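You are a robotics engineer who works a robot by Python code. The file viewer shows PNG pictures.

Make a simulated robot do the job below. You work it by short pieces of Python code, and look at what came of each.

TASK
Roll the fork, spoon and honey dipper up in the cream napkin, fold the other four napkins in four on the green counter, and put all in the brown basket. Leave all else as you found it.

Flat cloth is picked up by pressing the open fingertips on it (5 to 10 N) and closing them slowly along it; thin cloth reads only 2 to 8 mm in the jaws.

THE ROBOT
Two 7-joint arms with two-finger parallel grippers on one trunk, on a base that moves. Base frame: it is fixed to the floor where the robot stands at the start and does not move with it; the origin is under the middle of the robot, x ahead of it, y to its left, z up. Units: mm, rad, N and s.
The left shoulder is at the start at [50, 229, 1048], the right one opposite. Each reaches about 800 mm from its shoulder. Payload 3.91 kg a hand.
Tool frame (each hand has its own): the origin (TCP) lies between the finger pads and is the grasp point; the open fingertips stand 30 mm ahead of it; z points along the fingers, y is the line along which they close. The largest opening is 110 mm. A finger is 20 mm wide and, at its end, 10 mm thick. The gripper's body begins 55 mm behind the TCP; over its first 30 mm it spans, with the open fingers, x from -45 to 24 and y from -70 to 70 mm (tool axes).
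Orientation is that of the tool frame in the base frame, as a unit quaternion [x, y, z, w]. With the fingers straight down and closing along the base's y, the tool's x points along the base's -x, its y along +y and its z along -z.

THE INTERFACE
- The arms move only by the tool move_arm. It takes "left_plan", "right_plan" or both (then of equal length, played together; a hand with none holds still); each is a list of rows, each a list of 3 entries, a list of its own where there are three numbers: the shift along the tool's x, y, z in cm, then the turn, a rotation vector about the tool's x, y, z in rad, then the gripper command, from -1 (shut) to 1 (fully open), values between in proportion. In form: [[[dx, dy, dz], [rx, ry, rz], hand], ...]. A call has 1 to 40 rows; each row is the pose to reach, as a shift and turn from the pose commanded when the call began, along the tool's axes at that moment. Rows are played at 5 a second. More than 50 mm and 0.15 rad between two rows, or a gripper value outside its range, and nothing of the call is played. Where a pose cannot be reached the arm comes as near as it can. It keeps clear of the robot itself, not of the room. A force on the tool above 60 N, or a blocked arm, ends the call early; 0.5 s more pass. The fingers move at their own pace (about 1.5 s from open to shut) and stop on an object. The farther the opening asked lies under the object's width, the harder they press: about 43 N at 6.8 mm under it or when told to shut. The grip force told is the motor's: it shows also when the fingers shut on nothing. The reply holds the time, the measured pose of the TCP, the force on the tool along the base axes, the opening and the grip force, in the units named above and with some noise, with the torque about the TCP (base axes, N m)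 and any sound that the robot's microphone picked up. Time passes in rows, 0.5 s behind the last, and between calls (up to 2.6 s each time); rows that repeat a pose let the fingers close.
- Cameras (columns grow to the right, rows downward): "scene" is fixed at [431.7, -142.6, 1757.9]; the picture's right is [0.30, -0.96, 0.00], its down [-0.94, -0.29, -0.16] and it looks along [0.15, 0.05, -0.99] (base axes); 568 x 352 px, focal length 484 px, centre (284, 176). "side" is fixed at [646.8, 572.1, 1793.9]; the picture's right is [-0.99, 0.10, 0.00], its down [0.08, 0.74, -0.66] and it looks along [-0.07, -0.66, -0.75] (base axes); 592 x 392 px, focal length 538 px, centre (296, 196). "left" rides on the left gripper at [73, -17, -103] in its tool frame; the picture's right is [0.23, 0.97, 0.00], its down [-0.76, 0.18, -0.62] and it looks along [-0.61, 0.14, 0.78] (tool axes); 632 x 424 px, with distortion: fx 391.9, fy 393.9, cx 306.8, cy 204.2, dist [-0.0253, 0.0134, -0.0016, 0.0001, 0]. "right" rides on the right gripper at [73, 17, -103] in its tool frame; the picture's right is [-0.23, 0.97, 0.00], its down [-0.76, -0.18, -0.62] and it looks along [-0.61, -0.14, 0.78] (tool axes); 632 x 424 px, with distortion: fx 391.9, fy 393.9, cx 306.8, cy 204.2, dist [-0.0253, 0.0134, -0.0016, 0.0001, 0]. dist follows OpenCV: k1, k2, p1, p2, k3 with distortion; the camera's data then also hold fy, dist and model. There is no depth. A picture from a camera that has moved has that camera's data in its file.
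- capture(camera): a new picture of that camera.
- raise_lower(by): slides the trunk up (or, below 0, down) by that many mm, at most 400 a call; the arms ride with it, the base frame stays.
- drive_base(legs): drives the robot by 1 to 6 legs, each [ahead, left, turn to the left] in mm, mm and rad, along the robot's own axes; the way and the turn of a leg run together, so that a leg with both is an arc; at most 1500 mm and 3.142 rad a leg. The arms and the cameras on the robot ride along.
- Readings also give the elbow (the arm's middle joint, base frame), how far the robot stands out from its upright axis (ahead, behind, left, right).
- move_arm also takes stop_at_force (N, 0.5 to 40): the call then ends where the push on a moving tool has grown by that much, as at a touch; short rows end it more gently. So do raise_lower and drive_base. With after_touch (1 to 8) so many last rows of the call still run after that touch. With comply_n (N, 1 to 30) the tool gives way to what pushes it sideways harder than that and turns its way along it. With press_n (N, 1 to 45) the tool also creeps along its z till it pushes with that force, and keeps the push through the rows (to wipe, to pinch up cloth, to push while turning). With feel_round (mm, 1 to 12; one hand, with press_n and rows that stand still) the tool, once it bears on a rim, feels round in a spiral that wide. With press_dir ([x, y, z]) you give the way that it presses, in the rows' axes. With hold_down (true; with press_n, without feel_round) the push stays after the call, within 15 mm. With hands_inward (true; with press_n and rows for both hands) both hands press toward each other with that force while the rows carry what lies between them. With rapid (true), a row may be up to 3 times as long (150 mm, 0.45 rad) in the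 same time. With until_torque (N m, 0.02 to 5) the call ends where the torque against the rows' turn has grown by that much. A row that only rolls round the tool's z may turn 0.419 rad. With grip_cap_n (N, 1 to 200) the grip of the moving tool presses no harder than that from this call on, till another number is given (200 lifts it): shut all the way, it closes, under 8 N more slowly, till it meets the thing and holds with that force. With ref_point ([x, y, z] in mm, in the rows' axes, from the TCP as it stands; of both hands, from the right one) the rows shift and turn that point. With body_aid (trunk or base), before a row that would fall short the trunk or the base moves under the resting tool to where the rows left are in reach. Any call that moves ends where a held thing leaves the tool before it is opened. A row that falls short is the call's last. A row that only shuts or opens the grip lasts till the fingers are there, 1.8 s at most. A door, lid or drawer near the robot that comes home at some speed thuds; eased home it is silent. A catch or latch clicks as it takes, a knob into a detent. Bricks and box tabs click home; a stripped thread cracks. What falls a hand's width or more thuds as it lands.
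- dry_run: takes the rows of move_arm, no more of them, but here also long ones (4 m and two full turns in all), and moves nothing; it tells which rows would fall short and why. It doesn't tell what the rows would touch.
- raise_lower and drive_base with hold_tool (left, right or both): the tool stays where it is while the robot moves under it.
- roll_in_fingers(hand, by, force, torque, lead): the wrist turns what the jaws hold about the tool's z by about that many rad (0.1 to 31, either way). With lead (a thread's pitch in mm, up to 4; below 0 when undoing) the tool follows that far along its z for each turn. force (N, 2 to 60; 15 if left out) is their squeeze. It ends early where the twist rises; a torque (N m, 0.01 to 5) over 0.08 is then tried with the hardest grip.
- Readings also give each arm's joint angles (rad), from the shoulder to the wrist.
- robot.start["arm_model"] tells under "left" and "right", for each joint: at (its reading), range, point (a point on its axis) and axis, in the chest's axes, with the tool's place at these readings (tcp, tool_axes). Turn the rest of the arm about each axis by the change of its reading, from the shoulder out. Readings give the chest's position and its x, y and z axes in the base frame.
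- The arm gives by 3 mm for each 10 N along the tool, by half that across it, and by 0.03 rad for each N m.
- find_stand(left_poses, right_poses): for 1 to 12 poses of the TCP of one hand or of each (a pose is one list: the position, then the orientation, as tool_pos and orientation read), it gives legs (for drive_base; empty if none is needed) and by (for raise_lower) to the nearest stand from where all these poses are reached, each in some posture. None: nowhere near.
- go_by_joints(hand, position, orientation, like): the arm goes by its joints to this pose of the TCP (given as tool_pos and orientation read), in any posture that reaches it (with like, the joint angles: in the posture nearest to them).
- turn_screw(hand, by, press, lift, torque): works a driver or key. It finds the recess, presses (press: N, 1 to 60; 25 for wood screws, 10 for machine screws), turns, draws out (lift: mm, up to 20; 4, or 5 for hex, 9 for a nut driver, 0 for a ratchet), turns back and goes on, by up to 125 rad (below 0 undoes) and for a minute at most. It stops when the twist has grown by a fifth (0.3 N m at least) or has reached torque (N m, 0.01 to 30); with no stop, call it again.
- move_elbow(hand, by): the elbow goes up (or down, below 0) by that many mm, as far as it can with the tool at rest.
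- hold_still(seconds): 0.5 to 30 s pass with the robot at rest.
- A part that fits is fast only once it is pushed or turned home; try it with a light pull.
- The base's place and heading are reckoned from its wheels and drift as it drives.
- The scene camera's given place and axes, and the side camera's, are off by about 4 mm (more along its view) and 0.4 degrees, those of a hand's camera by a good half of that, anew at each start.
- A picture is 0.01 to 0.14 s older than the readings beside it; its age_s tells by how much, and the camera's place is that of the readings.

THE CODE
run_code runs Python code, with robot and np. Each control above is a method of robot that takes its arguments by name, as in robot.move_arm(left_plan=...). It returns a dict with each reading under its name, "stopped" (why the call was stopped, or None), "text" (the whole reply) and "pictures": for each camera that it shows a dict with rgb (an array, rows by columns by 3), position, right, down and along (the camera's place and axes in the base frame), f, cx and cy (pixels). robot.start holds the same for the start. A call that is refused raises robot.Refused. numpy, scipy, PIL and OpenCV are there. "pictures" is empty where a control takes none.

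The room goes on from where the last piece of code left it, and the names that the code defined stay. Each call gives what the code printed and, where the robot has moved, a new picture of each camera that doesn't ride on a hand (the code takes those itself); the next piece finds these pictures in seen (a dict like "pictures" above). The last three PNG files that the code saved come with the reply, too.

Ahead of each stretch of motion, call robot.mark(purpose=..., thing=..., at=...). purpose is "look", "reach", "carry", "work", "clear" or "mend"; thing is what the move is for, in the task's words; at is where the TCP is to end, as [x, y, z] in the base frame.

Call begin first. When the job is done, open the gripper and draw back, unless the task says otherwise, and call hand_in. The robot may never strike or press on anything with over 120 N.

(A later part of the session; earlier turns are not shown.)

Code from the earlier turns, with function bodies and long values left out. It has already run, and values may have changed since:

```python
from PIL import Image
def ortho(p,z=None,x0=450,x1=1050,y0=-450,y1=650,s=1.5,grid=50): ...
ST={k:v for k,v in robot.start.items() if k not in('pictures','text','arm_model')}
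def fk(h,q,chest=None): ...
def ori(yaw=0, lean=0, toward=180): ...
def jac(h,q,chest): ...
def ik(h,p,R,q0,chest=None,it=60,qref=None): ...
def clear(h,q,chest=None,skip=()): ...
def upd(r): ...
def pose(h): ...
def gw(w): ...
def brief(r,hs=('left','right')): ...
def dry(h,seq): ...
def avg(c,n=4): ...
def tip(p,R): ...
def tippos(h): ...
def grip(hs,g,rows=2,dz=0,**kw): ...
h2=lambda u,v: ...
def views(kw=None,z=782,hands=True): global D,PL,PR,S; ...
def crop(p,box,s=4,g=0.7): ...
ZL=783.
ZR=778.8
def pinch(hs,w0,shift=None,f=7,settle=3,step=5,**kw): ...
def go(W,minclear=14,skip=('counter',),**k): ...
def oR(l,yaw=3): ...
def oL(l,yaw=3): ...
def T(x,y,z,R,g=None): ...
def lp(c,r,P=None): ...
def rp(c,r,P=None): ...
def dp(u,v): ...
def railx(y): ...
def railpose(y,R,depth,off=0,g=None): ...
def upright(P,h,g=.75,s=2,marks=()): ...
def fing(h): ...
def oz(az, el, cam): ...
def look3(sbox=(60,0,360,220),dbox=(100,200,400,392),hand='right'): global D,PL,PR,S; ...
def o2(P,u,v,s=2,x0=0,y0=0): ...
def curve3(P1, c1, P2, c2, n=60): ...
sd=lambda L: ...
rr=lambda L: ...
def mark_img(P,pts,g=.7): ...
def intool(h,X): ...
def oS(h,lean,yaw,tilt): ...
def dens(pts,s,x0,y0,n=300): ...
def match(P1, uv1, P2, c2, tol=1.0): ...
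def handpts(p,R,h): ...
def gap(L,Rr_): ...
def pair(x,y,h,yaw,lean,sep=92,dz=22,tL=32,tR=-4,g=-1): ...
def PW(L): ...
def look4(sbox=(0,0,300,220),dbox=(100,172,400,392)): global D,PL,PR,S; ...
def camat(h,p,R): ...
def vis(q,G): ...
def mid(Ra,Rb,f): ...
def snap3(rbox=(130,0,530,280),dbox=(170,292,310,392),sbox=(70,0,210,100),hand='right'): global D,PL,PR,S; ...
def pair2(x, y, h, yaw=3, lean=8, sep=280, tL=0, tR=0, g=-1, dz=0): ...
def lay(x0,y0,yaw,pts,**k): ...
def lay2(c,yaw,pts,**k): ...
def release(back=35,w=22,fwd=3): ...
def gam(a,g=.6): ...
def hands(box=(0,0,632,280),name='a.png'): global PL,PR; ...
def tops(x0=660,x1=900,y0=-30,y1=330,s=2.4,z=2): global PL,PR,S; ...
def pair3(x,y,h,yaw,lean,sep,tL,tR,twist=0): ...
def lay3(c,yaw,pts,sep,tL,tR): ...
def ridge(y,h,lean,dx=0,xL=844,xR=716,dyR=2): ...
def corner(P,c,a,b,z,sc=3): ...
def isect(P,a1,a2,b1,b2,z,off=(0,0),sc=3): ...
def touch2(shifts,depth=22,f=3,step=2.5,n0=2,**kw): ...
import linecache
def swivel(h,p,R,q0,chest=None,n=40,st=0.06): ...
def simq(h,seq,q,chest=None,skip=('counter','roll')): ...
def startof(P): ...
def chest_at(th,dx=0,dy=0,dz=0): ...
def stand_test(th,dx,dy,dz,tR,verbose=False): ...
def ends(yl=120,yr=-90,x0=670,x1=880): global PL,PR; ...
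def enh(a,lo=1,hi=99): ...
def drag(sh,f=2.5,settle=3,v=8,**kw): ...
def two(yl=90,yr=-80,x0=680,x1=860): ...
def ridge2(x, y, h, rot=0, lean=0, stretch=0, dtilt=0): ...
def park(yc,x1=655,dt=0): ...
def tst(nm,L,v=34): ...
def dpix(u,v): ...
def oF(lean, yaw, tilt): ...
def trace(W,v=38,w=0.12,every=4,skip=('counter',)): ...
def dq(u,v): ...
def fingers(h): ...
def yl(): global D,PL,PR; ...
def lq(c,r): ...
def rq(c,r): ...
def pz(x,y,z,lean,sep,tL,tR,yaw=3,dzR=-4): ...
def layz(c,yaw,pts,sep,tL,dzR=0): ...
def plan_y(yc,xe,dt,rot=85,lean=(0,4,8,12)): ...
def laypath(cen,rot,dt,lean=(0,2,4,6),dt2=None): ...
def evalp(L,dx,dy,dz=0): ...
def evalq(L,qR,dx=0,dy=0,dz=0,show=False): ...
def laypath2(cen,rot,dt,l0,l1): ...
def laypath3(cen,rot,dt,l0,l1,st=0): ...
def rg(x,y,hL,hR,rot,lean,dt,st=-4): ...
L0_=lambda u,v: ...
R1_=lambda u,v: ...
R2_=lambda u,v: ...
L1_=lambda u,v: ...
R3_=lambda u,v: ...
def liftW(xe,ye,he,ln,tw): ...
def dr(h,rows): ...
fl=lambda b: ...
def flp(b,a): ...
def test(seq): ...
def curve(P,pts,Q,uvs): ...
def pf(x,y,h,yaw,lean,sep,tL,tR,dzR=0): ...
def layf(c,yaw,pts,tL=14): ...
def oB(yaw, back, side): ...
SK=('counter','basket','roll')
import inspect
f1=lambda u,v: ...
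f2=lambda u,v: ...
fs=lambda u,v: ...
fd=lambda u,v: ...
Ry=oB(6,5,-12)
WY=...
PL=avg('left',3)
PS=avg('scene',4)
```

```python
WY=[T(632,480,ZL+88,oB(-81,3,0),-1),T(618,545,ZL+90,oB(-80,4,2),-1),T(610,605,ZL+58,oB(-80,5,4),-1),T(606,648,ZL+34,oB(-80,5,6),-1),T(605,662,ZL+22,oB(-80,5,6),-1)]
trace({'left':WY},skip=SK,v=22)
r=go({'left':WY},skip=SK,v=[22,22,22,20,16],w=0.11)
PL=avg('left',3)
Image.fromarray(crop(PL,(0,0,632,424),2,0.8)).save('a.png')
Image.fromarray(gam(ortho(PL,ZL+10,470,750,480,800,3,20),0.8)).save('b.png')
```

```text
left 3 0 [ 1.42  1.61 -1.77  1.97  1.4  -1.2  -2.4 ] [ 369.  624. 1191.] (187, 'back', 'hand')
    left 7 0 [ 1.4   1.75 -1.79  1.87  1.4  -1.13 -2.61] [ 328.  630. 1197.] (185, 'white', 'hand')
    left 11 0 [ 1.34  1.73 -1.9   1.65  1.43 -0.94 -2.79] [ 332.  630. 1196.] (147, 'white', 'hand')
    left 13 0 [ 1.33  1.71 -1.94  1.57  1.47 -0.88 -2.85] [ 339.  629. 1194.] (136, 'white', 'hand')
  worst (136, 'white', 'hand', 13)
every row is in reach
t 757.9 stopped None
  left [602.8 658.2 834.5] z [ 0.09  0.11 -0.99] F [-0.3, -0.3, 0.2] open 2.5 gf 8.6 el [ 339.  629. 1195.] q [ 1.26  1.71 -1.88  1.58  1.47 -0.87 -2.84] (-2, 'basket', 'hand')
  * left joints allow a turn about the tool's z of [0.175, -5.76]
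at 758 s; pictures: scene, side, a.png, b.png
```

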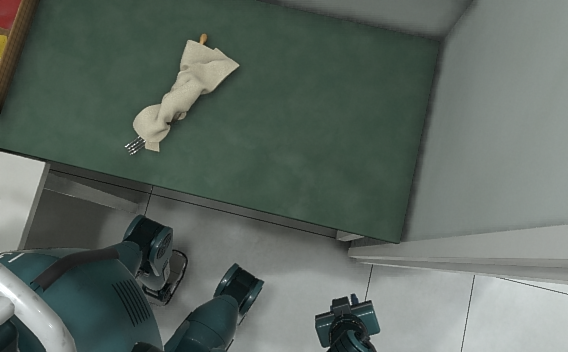

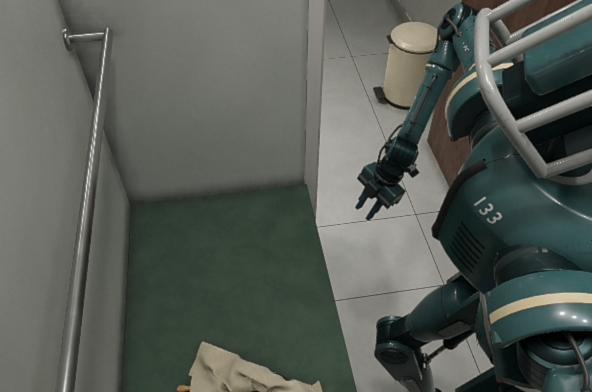

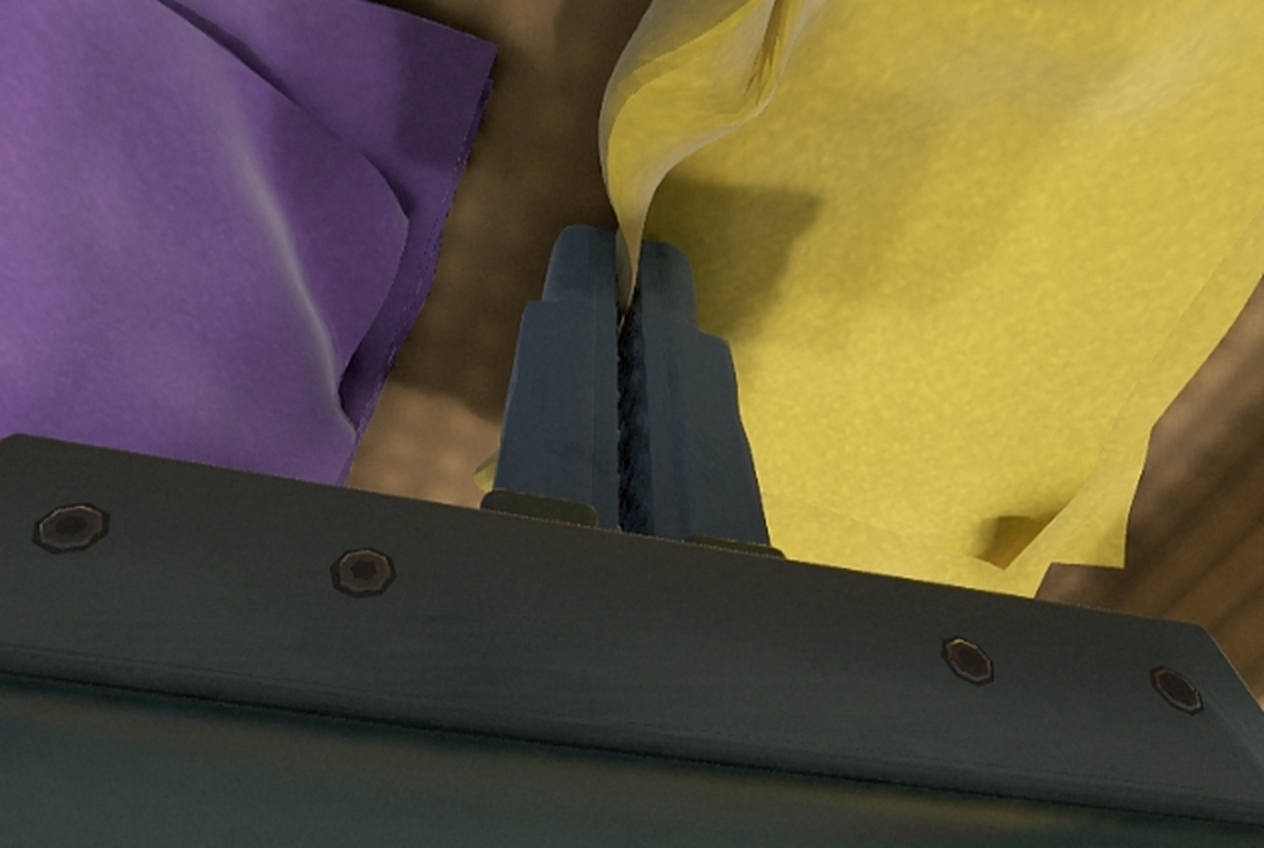

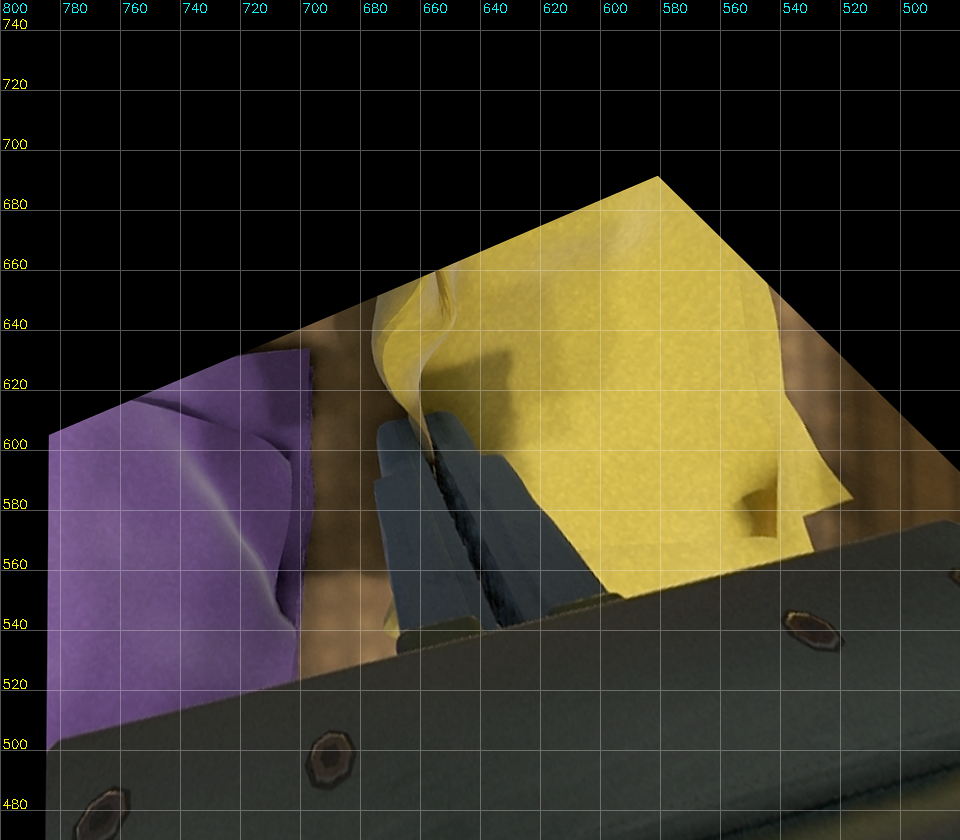

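```python
R2=oB(-80,5,6)
robot.mark(purpose='clear',thing='yellow napkin',at=[640,590,990])
r=go({'left':[T(604,671,ZL+17,R2,-1),T(604,674,ZL+17,R2,gw(15)),T(603,688,ZL+18,R2,gw(27))]},skip=SK,v=9,hold=1)
W=[T(604,690,ZL+58,R2,gw(30)),T(640,610,ZL+190,oB(-30,12,26),gw(60))]
trace({'left':W},skip=SK)
r=go({'left':W},skip=SK,v=32)
PL=avg('left',4);PLy=PL
Image.fromarray(crop(PL,(0,0,632,424),2,0.8)).save('a.png')
Image.fromarray(gam(ortho(PL,ZL+12,460,900,460,900,2.4,50),0.8)).save('b.png')
```

```text
t 759.3 stopped None
  left [600.1 684.7 830.6] z [ 0.09  0.11 -0.99] F [-0.2, -0.3, 0.1] open 27.3 gf 0.0 el [ 342.  629. 1194.] q [ 1.25  1.7  -1.89  1.48  1.56 -0.85 -2.95] (-5, 'basket', 'hand')
  * left joints allow a turn about the tool's z of [0.0, -5.934]
    left 3 0 [ 1.33  1.86 -1.68  1.69  1.39 -1.09 -2.64] [ 295.  631. 1208.] (201, 'white', 'hand')
    left 7 0 [ 1.38  1.88 -1.53  1.94  1.17 -1.32 -2.  ] [ 291.  631. 1208.] (215, 'back', 'hand')
    left 10 0 [ 1.38  1.79 -1.5   2.05  1.05 -1.47 -1.62] [ 319.  631. 1203.] (211, 'back', 'hand')
  worst (147, 'white', 'hand', 0)
every row is in reach
t 762.0 stopped None
  left [634.1 597.1 999.9] z [ 0.21  0.43 -0.88] F [-0.5, 0.0, 0.1] open 60.1 gf 0.1 el [ 319.  631. 1204.] q [ 1.43  1.78 -1.55  2.05  1.04 -1.46 -1.63] (144, 'basket', 'hand')
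  * left joints allow a turn about the tool's z of [1.396, -4.712]
at 762 s; pictures: scene, side, a.png, b.png
```

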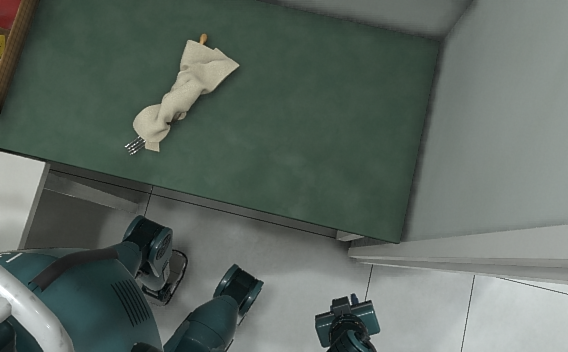

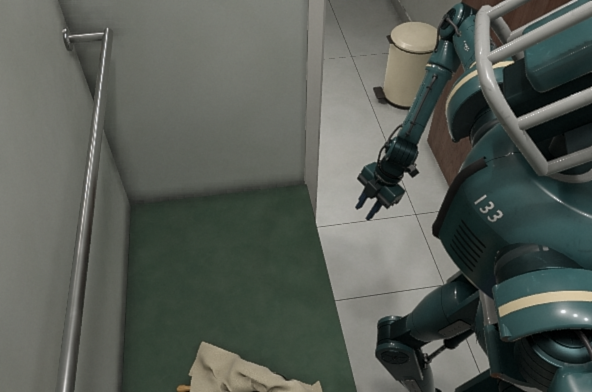

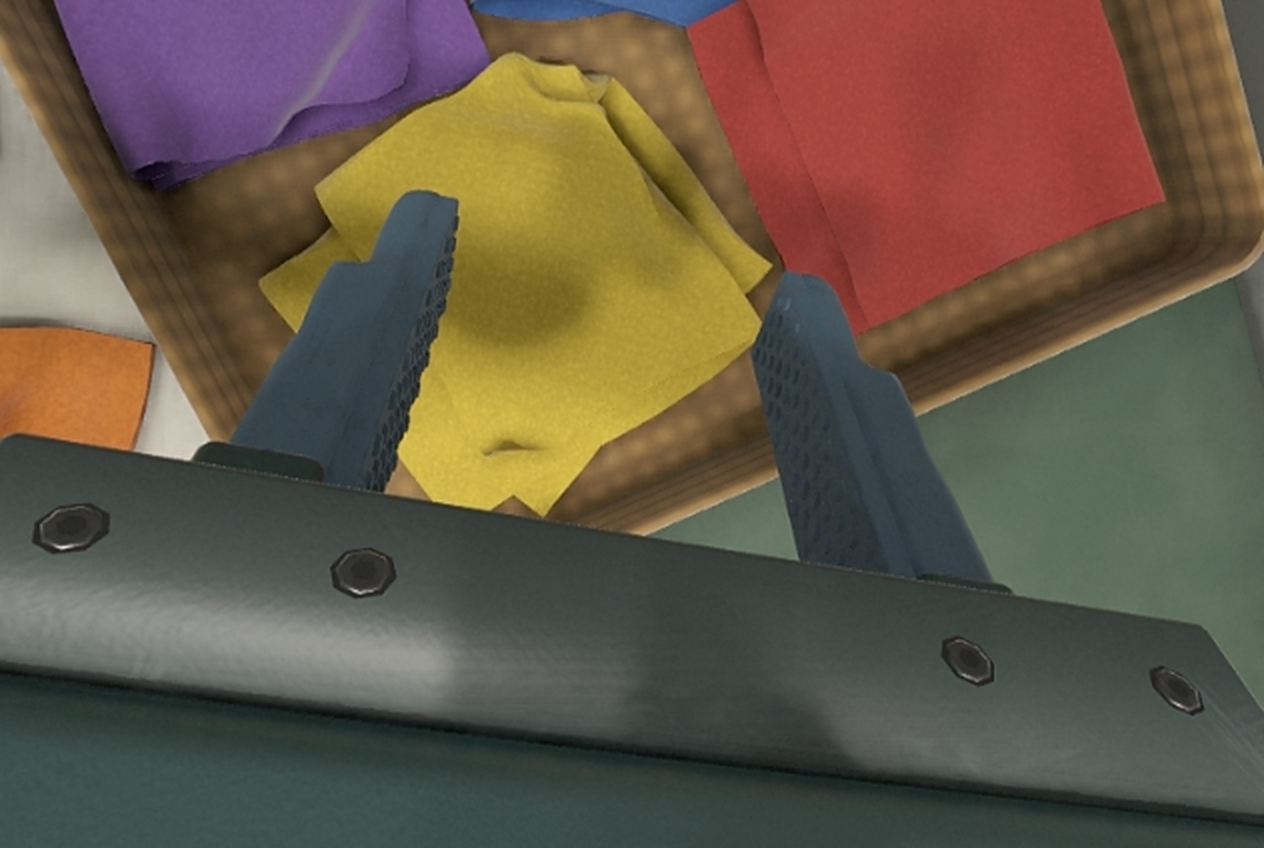

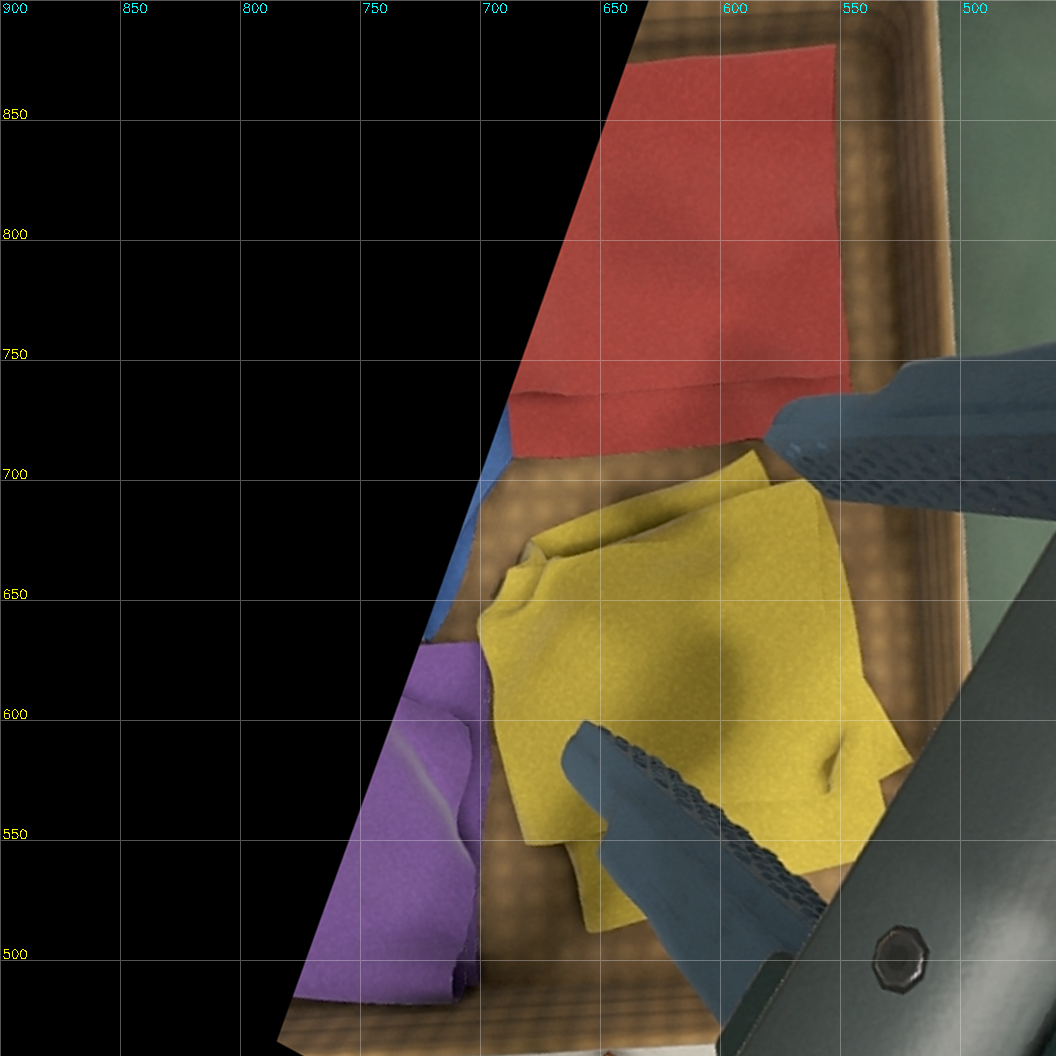

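```python
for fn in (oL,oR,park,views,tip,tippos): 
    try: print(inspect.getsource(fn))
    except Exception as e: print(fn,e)
for i in range(300,338):
    s=''.join(linecache.cache['code%d'%i][2])
    if "'right'" in s and 'go(' in s: last=i
print(last);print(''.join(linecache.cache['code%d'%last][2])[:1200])
print(pose('right')[1].round(2), ori(0).round(2), oB(0,0,0).round(2), oS('right',0,0,0).round(2))
```

```text
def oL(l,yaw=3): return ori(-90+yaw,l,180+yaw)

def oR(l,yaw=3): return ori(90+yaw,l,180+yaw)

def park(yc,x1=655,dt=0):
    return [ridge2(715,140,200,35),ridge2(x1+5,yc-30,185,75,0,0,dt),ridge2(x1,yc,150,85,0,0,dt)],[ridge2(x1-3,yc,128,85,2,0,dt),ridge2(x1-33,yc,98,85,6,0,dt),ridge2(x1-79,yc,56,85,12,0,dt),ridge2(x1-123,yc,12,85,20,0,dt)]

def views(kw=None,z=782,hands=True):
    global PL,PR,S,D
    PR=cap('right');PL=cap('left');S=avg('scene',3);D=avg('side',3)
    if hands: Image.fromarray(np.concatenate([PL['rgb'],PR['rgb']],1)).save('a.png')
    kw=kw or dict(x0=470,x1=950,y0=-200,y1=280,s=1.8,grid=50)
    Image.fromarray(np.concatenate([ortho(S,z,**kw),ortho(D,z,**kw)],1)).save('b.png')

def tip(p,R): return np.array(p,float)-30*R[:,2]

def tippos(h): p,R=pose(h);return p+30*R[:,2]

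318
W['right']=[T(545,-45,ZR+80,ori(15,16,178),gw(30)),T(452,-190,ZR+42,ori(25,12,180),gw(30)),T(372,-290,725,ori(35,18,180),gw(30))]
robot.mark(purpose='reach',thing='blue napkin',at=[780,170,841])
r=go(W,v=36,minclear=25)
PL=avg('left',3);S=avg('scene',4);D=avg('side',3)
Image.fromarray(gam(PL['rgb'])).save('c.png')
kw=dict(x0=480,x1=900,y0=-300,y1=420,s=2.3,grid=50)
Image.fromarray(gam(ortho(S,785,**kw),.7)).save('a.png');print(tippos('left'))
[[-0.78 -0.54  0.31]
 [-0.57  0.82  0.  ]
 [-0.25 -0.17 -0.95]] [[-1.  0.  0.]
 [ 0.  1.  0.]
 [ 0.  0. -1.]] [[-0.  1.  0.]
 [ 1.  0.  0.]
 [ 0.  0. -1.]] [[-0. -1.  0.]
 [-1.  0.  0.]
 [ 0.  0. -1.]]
at 762 s; pictures: none, as the robot has not moved
```

```python
W={'right':[T(452,-190,ZR+50,ori(45,12,180),gw(40)),T(600,-80,ZR+100,ori(95,12,200),gw(55)),T(790,75,ZR+62,ori(160,8,270),gw(70))],
   'left':[T(620,500,ZL+160,oB(-5,10,15),gw(66)),T(575,350,ZL+120,oB(25,10,0),gw(72)),T(548,212,ZL+58,ori(-35,14,145),gw(80))]}
trace(W,skip=('counter','roll'),v=38)
```

```text
right 3 0 [ 0.59  1.35 -1.31  2.42  0.68 -1.15  0.27] [ 205. -431. 1126.] (90, 'frame', 'hand')
    right 7 0 [ 0.84  0.99 -1.26  2.31  0.9  -1.46 -0.08] [ 301. -401. 1078.] (87, 'frame', 'fore')
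    right 11 0 [ 1.03  0.7  -1.3   2.04  1.03 -1.51 -0.55] [ 387. -353. 1073.] (41, 'frame', 'fore')
    right 15 0 [ 1.15  0.41 -1.35  1.62  1.15 -1.45 -1.12] [ 454. -285. 1082.] (23, 'frame', 'upper')
    right 19 0 [ 1.23  0.03 -1.39  0.98  1.28 -1.39 -1.83] [ 503. -176. 1098.] (100, 'back', 'hand')
    right 22 10 [ 1.29 -0.37 -1.38  0.22  1.35 -1.33 -2.42] [ 504.  -54. 1122.] (54, 'back', 'hand')
  worst (14, 'frame', 'upper', 14)
    left 3 0 [ 1.44  1.71 -1.6   2.18  1.15 -1.49 -1.06] [ 343.  629. 1199.] (133, 'basket', 'hand')
    left 7 0 [ 1.42  1.61 -1.65  2.32  1.2  -1.43 -0.5 ] [ 371.  624. 1194.] (140, 'basket', 'hand')
    left 11 0 [ 1.37  1.5  -1.7   2.43  1.15 -1.32  0.03] [ 403.  615. 1186.] (156, 'basket', 'hand')
    left 15 0 [ 1.3   1.3  -1.73  2.46  1.02 -1.29  0.5 ] [ 456.  589. 1166.] (167, 'basket', 'hand')
    left 19 0 [ 1.2   1.1  -1.74  2.43  0.87 -1.28  0.91] [ 498.  554. 1136.] (171, 'white', 'hand')
    left 22 0 [ 1.14  1.01 -1.74  2.4   0.79 -1.28  1.1 ] [ 512.  536. 1118.] (164, 'white', 'hand')
  worst (133, 'basket', 'hand', 2)
right hand would fall short: row 23 (row 23: joint 2 at its end (1 is at the shoulder); short by 7.0 mm and 0.017 rad; the last pose is in reach with the trunk moved by -50.0 mm; with body_aid the robot looks for a place from which the rows are in reach)
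gap 199.3
at 762 s; pictures: scene, side
```

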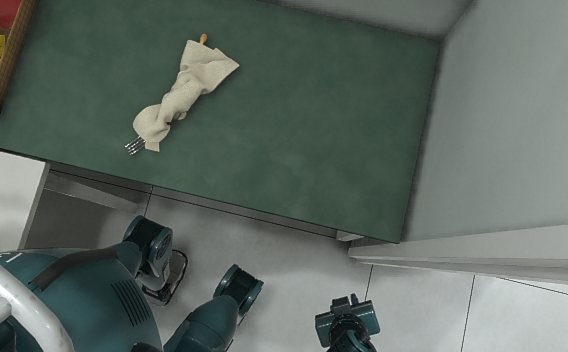

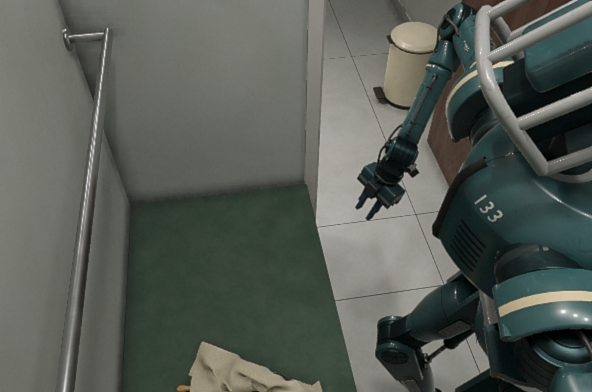

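```python
W={'right':[T(440,-215,ZR+50,ori(45,12,180),gw(40)),T(590,-110,ZR+120,ori(95,12,200),gw(55))],
   'left':[T(650,420,ZL+165,oB(-5,10,12),gw(66)),T(650,190,ZL+140,oB(25,10,0),gw(76))]}
trace(W,skip=('counter','roll'),v=38)
robot.mark(purpose='mend',thing='cream napkin',at=[790,75,870])
r=go(W,v=38,skip=('counter','roll'))
r=upd(robot.drive_base(legs=[[0,0,0.32]]));brief(r);print(ST['robot x, y, heading'],ST['chest position'],ST['stands out'],tippos('left'),tippos('right'))
W={'right':[T(790,75,ZR+62,ori(160,8,270),gw(70))],'left':[T(548,212,ZL+58,ori(-35,14,145),gw(80))]}
trace(W,skip=('counter','roll'),v=38)
PL=avg('left',4);PR=avg('right',4)
Image.fromarray(np.hstack([crop(PL,(0,0,632,424),1,0.9),crop(PR,(0,0,632,424),1,0.9)])).save('a.png')
```

```text
right 3 0 [ 0.54  1.46 -1.34  2.4   0.65 -1.    0.25] [ 182. -434. 1154.] (78, 'frame', 'hand')
    right 7 0 [ 0.77  1.18 -1.23  2.39  0.91 -1.36 -0.07] [ 253. -422. 1105.] (89, 'frame', 'hand')
    right 11 0 [ 1.    0.86 -1.23  2.17  1.07 -1.52 -0.51] [ 349. -384. 1085.] (53, 'frame', 'fore')
    right 13 0 [ 1.04  0.78 -1.25  2.07  1.09 -1.53 -0.65] [ 373. -369. 1085.] (41, 'frame', 'fore')
  worst (41, 'frame', 'fore', 13)
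    left 3 0 [ 1.45  1.54 -1.57  2.16  1.18 -1.56 -0.99] [ 391.  619. 1193.] (157, 'basket', 'hand')
    left 7 0 [ 1.42  1.23 -1.56  2.19  1.25 -1.56 -0.33] [ 478.  577. 1179.] (210, 'rail', 'fore')
    left 11 0 [ 1.37  0.9  -1.53  2.12  1.23 -1.54  0.21] [ 548.  507. 1156.] (209, 'back', 'hand')
    left 13 0 [ 1.36  0.82 -1.52  2.09  1.22 -1.53  0.34] [ 561.  486. 1150.] (209, 'back', 'hand')
  worst (143, 'basket', 'hand', 1)
every row is in reach
gap 188.6
t 765.2 stopped None
  right [ 584.4 -112.4  928.7] z [ 0.19  0.07 -0.98] F [0.7, 1.1, 1.1] open 54.6 gf 0.0 el [ 377. -372. 1096.] q [ 1.1   0.79 -1.31  2.07  1.12 -1.49 -0.63] (37, 'frame', 'fore')
  left [645.9 190.  951.9] z [ 0.17  0.01 -0.99] F [-0.4, 0.0, 0.3] open 76.0 gf 0.0 el [ 563.  485. 1156.] q [ 1.39  0.82 -1.56  2.09  1.23 -1.52  0.35] (183, 'roll', 'hand')
  * left joints allow a turn about the tool's z of [3.316, -2.967]
  * right joints allow a turn about the tool's z of [4.014, -2.443]
t 768.4 stopped stopped in leg 1: the robot was blocked (the scanner: something stands in an arm's way); the commanded pose is now the measured one
  left [633.9 236.9 951.7] z [ 0.17  0.02 -0.99] F [-0.5, 0.1, 0.2] open 76.0 gf 0.1 el [ 520.  521. 1156.] q [ 1.39  0.82 -1.56  2.09  1.23 -1.51  0.35] (186, 'roll', 'hand')
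  right [605.5 -70.9 928.2] z [ 0.18  0.09 -0.98] F [0.5, 1.3, 1.2] open 54.6 gf 0.1 el [ 426. -352. 1096.] q [ 1.1   0.79 -1.31  2.07  1.12 -1.49 -0.63] (2, 'frame', 'upper')
  * stops so far 1
  * stopped in leg 1 the robot was blocked (the scanner: something stands in an arm's way); the commanded pose is now the measured one
[209.9, 105.2, -0.094] [208.4, 106.1, 1196.0] [460.0, 300.0, 500.0, 500.0] [639.01814922 237.59524252 922.14799184] [611.00394916 -68.17410338 898.83546303]
    right 3 0 [ 1.16  0.54 -1.37  1.7   1.19 -1.43 -1.11] [ 479. -291. 1091.] (11, 'frame', 'upper')
    right 7 0 [ 1.23  0.19 -1.4   1.12  1.3  -1.38 -1.76] [ 524. -193. 1096.] (97, 'back', 'hand')
    right 10 0 [ 1.27 -0.09 -1.4   0.6   1.36 -1.35 -2.22] [ 534. -106. 1107.] (45, 'back', 'hand')
  worst (-11, 'frame', 'upper', 1)
    left 3 0 [ 1.29  0.85 -1.58  2.19  1.13 -1.44  0.58] [ 509.  530. 1136.] (201, 'basket', 'upper')
    left 7 0 [ 1.17  0.88 -1.62  2.28  0.95 -1.36  0.85] [ 494.  537. 1111.] (177, 'basket', 'upper')
    left 10 0 [ 1.09  0.89 -1.64  2.32  0.84 -1.33  0.99] [ 485.  540. 1097.] (163, 'basket', 'upper')
  worst (163, 'basket', 'upper', 10)
every row is in reach
gap 159.3
at 768 s; pictures: scene, side, a.png
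```

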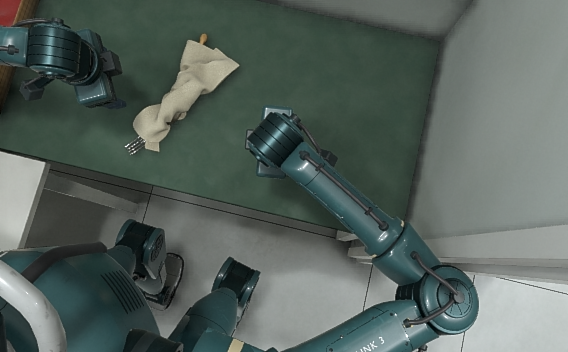

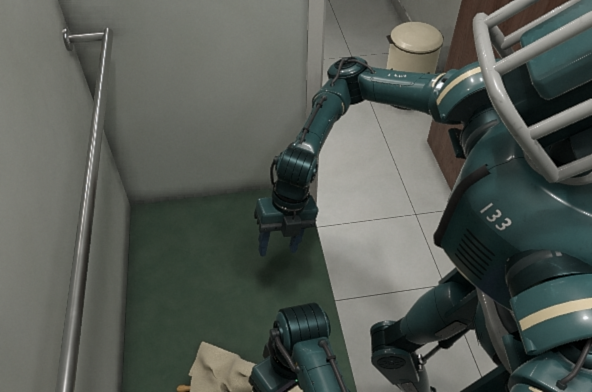

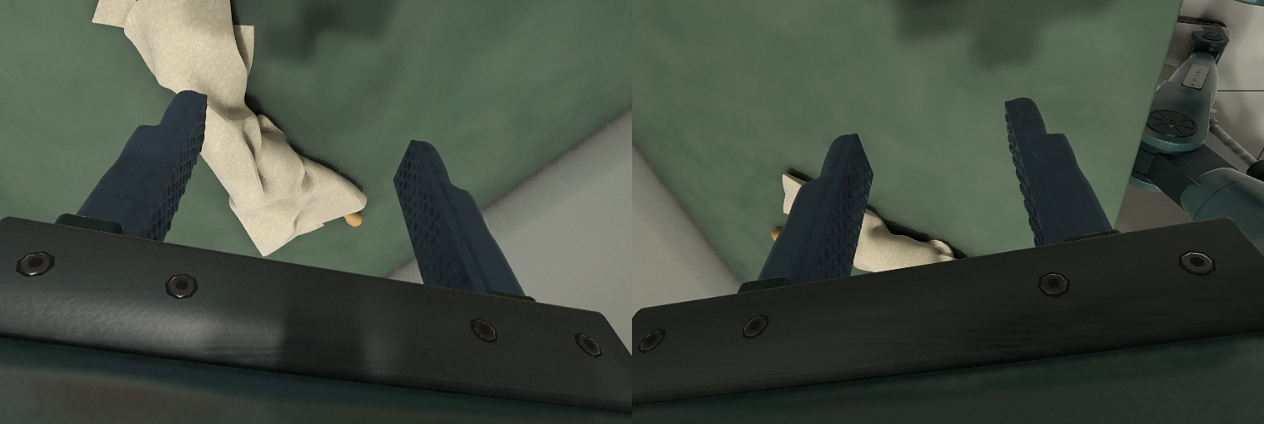

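```python
q=np.array(ST['right_joint angles']);p,R=pose('right')
def nullwalk(h,q,p,R,sgn,n,chest=None,ds=0.06):
    out=[]
    for i in range(n):
        t,Rt,P,J=jac(h,q,chest);N=np.linalg.svd(J)[2][-1]
        e0=fk(h,q,chest)[2][3];e1=fk(h,q+1e-3*N,chest)[2][3]
        if (e1[2]-e0[2])*sgn<0: N=-N
        q,e=ik(h,p,R,q+ds*N,chest);out.append((q.copy(),fk(h,q,chest)[2][3].round(),clear(h,q,chest,skip=('counter','roll')),round(e,1)))
    return out
NW=nullwalk('right',q,p,R,-1,16)
for o in NW[::2]: print(o[0].round(2),o[1:],'turn sweep',min(clear('right',o[0],chest_at(th),skip=('counter','roll'))[0] for th in np.arange(-0.09,0.2,0.03)))
print(ST['right_force'],ST['right_ft_torque'])
```

```text
[ 1.07  0.78 -1.27  2.07  1.11 -1.51 -0.64] (array([ 425., -350., 1089.]), (4, 'frame', 'upper'), np.float64(0.0)) turn sweep -21
[ 1.    0.77 -1.19  2.07  1.08 -1.56 -0.66] (array([ 421., -346., 1075.]), (8, 'frame', 'upper'), np.float64(0.0)) turn sweep -16
[ 0.94  0.75 -1.12  2.07  1.05 -1.61 -0.69] (array([ 417., -341., 1061.]), (13, 'frame', 'upper'), np.float64(0.0)) turn sweep -10
[ 0.87  0.72 -1.04  2.07  1.01 -1.65 -0.72] (array([ 413., -335., 1047.]), (19, 'frame', 'upper'), np.float64(0.0)) turn sweep -3
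[ 0.81  0.69 -0.97  2.07  0.98 -1.7  -0.75] (array([ 409., -328., 1033.]), (25, 'frame', 'upper'), np.float64(0.0)) turn sweep 6
[ 0.76  0.66 -0.9   2.07  0.94 -1.75 -0.78] (array([ 404., -320., 1019.]), (32, 'frame', 'upper'), np.float64(0.0)) turn sweep 15
[ 0.7   0.62 -0.83  2.07  0.9  -1.8  -0.82] (array([ 400., -310., 1005.]), (41, 'frame', 'upper'), np.float64(0.0)) turn sweep 25
[ 0.65  0.58 -0.76  2.07  0.86 -1.84 -0.86] (array([ 395., -300.,  992.]), (50, 'frame', 'upper'), np.float64(0.0)) turn sweep 37
[0.5, 1.3, 1.2] [-0.19, 0.12, -0.05]
at 768 s; pictures: none, as the robot has not moved
```

```python
robot.mark(purpose='mend',thing='right elbow clear of the door frame',at=[float(v) for v in pose('right')[0].round()])
r=upd(robot.move_elbow(hand='right',by=-105));brief(r,['right'])
q=np.array(ST['right_joint angles'])
sw=min(clear('right',q,chest_at(th),skip=('counter','roll'))[0] for th in np.arange(-0.09,0.14,0.02));print('sweep',sw)
assert sw>25
robot.mark(purpose='mend',thing='cream napkin',at=[790,75,870])
r=upd(robot.drive_base(legs=[[0,0,0.22]]));brief(r);print(ST['robot x, y, heading'],ST['chest position'])
W={'right':[T(790,75,ZR+62,ori(160,8,270),gw(70))],'left':[T(548,212,ZL+58,ori(-35,14,145),gw(80))]}
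trace(W,skip=('counter','roll'),v=38)
```

```text
t 769.6 stopped None
  right [605.4 -70.9 928.3] z [ 0.18  0.09 -0.98] F [0.4, 1.2, 1.4] open 54.6 gf 0.0 el [ 395. -300.  993.] q [ 0.65  0.58 -0.76  2.07  0.86 -1.84 -0.86] (50, 'frame', 'upper')
  * stops so far 1
sweep 36
t 770.9 stopped None
  left [595.7 325.5 951.5] z [ 0.16  0.06 -0.99] F [-0.4, -0.1, 0.3] open 76.0 gf 0.0 el [ 423.  579. 1156.] q [ 1.39  0.82 -1.56  2.09  1.23 -1.51  0.35] (187, 'basket', 'hand')
  right [634.4  18.6 928.4] z [ 0.16  0.13 -0.98] F [0.1, 1.3, 1.2] open 54.6 gf 0.0 el [ 479. -251.  994.] q [ 0.65  0.58 -0.77  2.07  0.86 -1.84 -0.85] (51, 'frame', 'upper')
  * stops so far 1
[206.9, 105.6, 0.124] [208.5, 105.8, 1196.3]
    right 3 0 [ 0.81  0.48 -0.86  1.68  0.93 -1.7  -1.37] [ 515. -218. 1012.] (82, 'frame', 'upper')
    right 7 0 [ 1.    0.29 -0.96  1.13  1.   -1.57 -1.99] [ 554. -154. 1043.] (54, 'back', 'hand')
    right 8 0 [ 1.02  0.26 -0.97  1.07  1.   -1.56 -2.05] [ 558. -146. 1047.] (45, 'back', 'hand')
  worst (45, 'back', 'hand', 8)
    left 3 0 [ 1.28  0.75 -1.59  2.14  1.11 -1.42  0.58] [ 434.  562. 1126.] (191, 'basket', 'hand')
    left 7 0 [ 1.14  0.64 -1.63  2.16  0.93 -1.34  0.82] [ 442.  538. 1088.] (163, 'basket', 'upper')
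    left 8 0 [ 1.13  0.63 -1.63  2.15  0.91 -1.34  0.84] [ 442.  535. 1084.] (160, 'basket', 'upper')
  worst (160, 'basket', 'upper', 8)
every row is in reach
gap 174.0
at 771 s; pictures: scene, side
```

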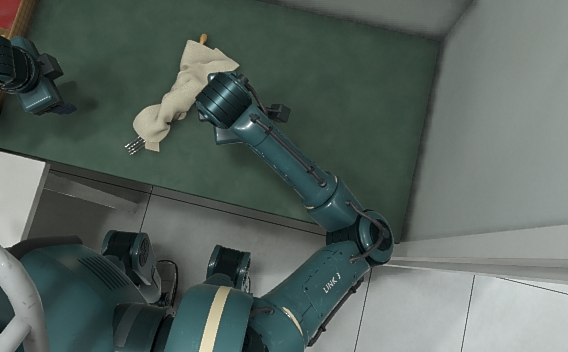

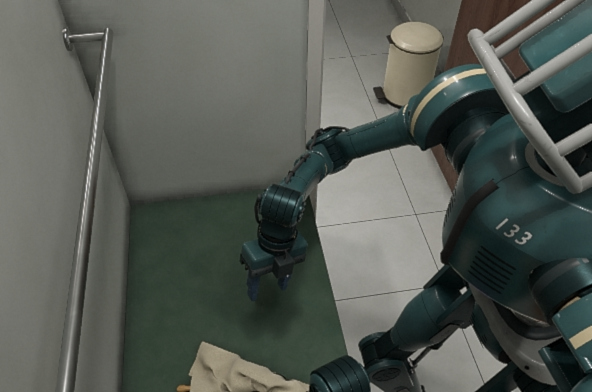

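```python
PR0_=avg('right',3);PL0_=avg('left',3)
r=go(W,v=36,skip=('counter','roll'))
PL=avg('left',6);PR=avg('right',6);PLe=PL;PRe=PR
Image.fromarray(crop(PL,(0,0,632,330),3,1.0)).save('a.png')
Image.fromarray(crop(PR,(0,0,632,330),3,1.0)).save('b.png')
Image.fromarray(crop(PR0_,(0,0,632,330),3,1.0)).save('c.png')
```

```text
t 773.1 stopped None
  right [790.1  71.4 870.8] z [-0.    0.14 -0.99] F [0.0, 1.0, 1.2] open 68.2 gf 0.0 el [ 559. -146. 1050.] q [ 1.03  0.26 -0.99  1.06  1.01 -1.55 -2.05] (45, 'back', 'hand')
  left [541.2 216.3 870.1] z [ 0.2  -0.14 -0.97] F [-0.6, 0.1, 0.4] open 78.7 gf 0.0 el [ 440.  535. 1080.] q [ 1.11  0.64 -1.62  2.15  0.91 -1.35  0.83] (124, 'roll', 'hand')
  * left joints allow a turn about the tool's z of [4.538, -3.142]
  * right joints allow a turn about the tool's z of [5.585, -1.047]
  * stops so far 1
at 773 s; pictures: scene, side, a.png, b.png, c.png
```

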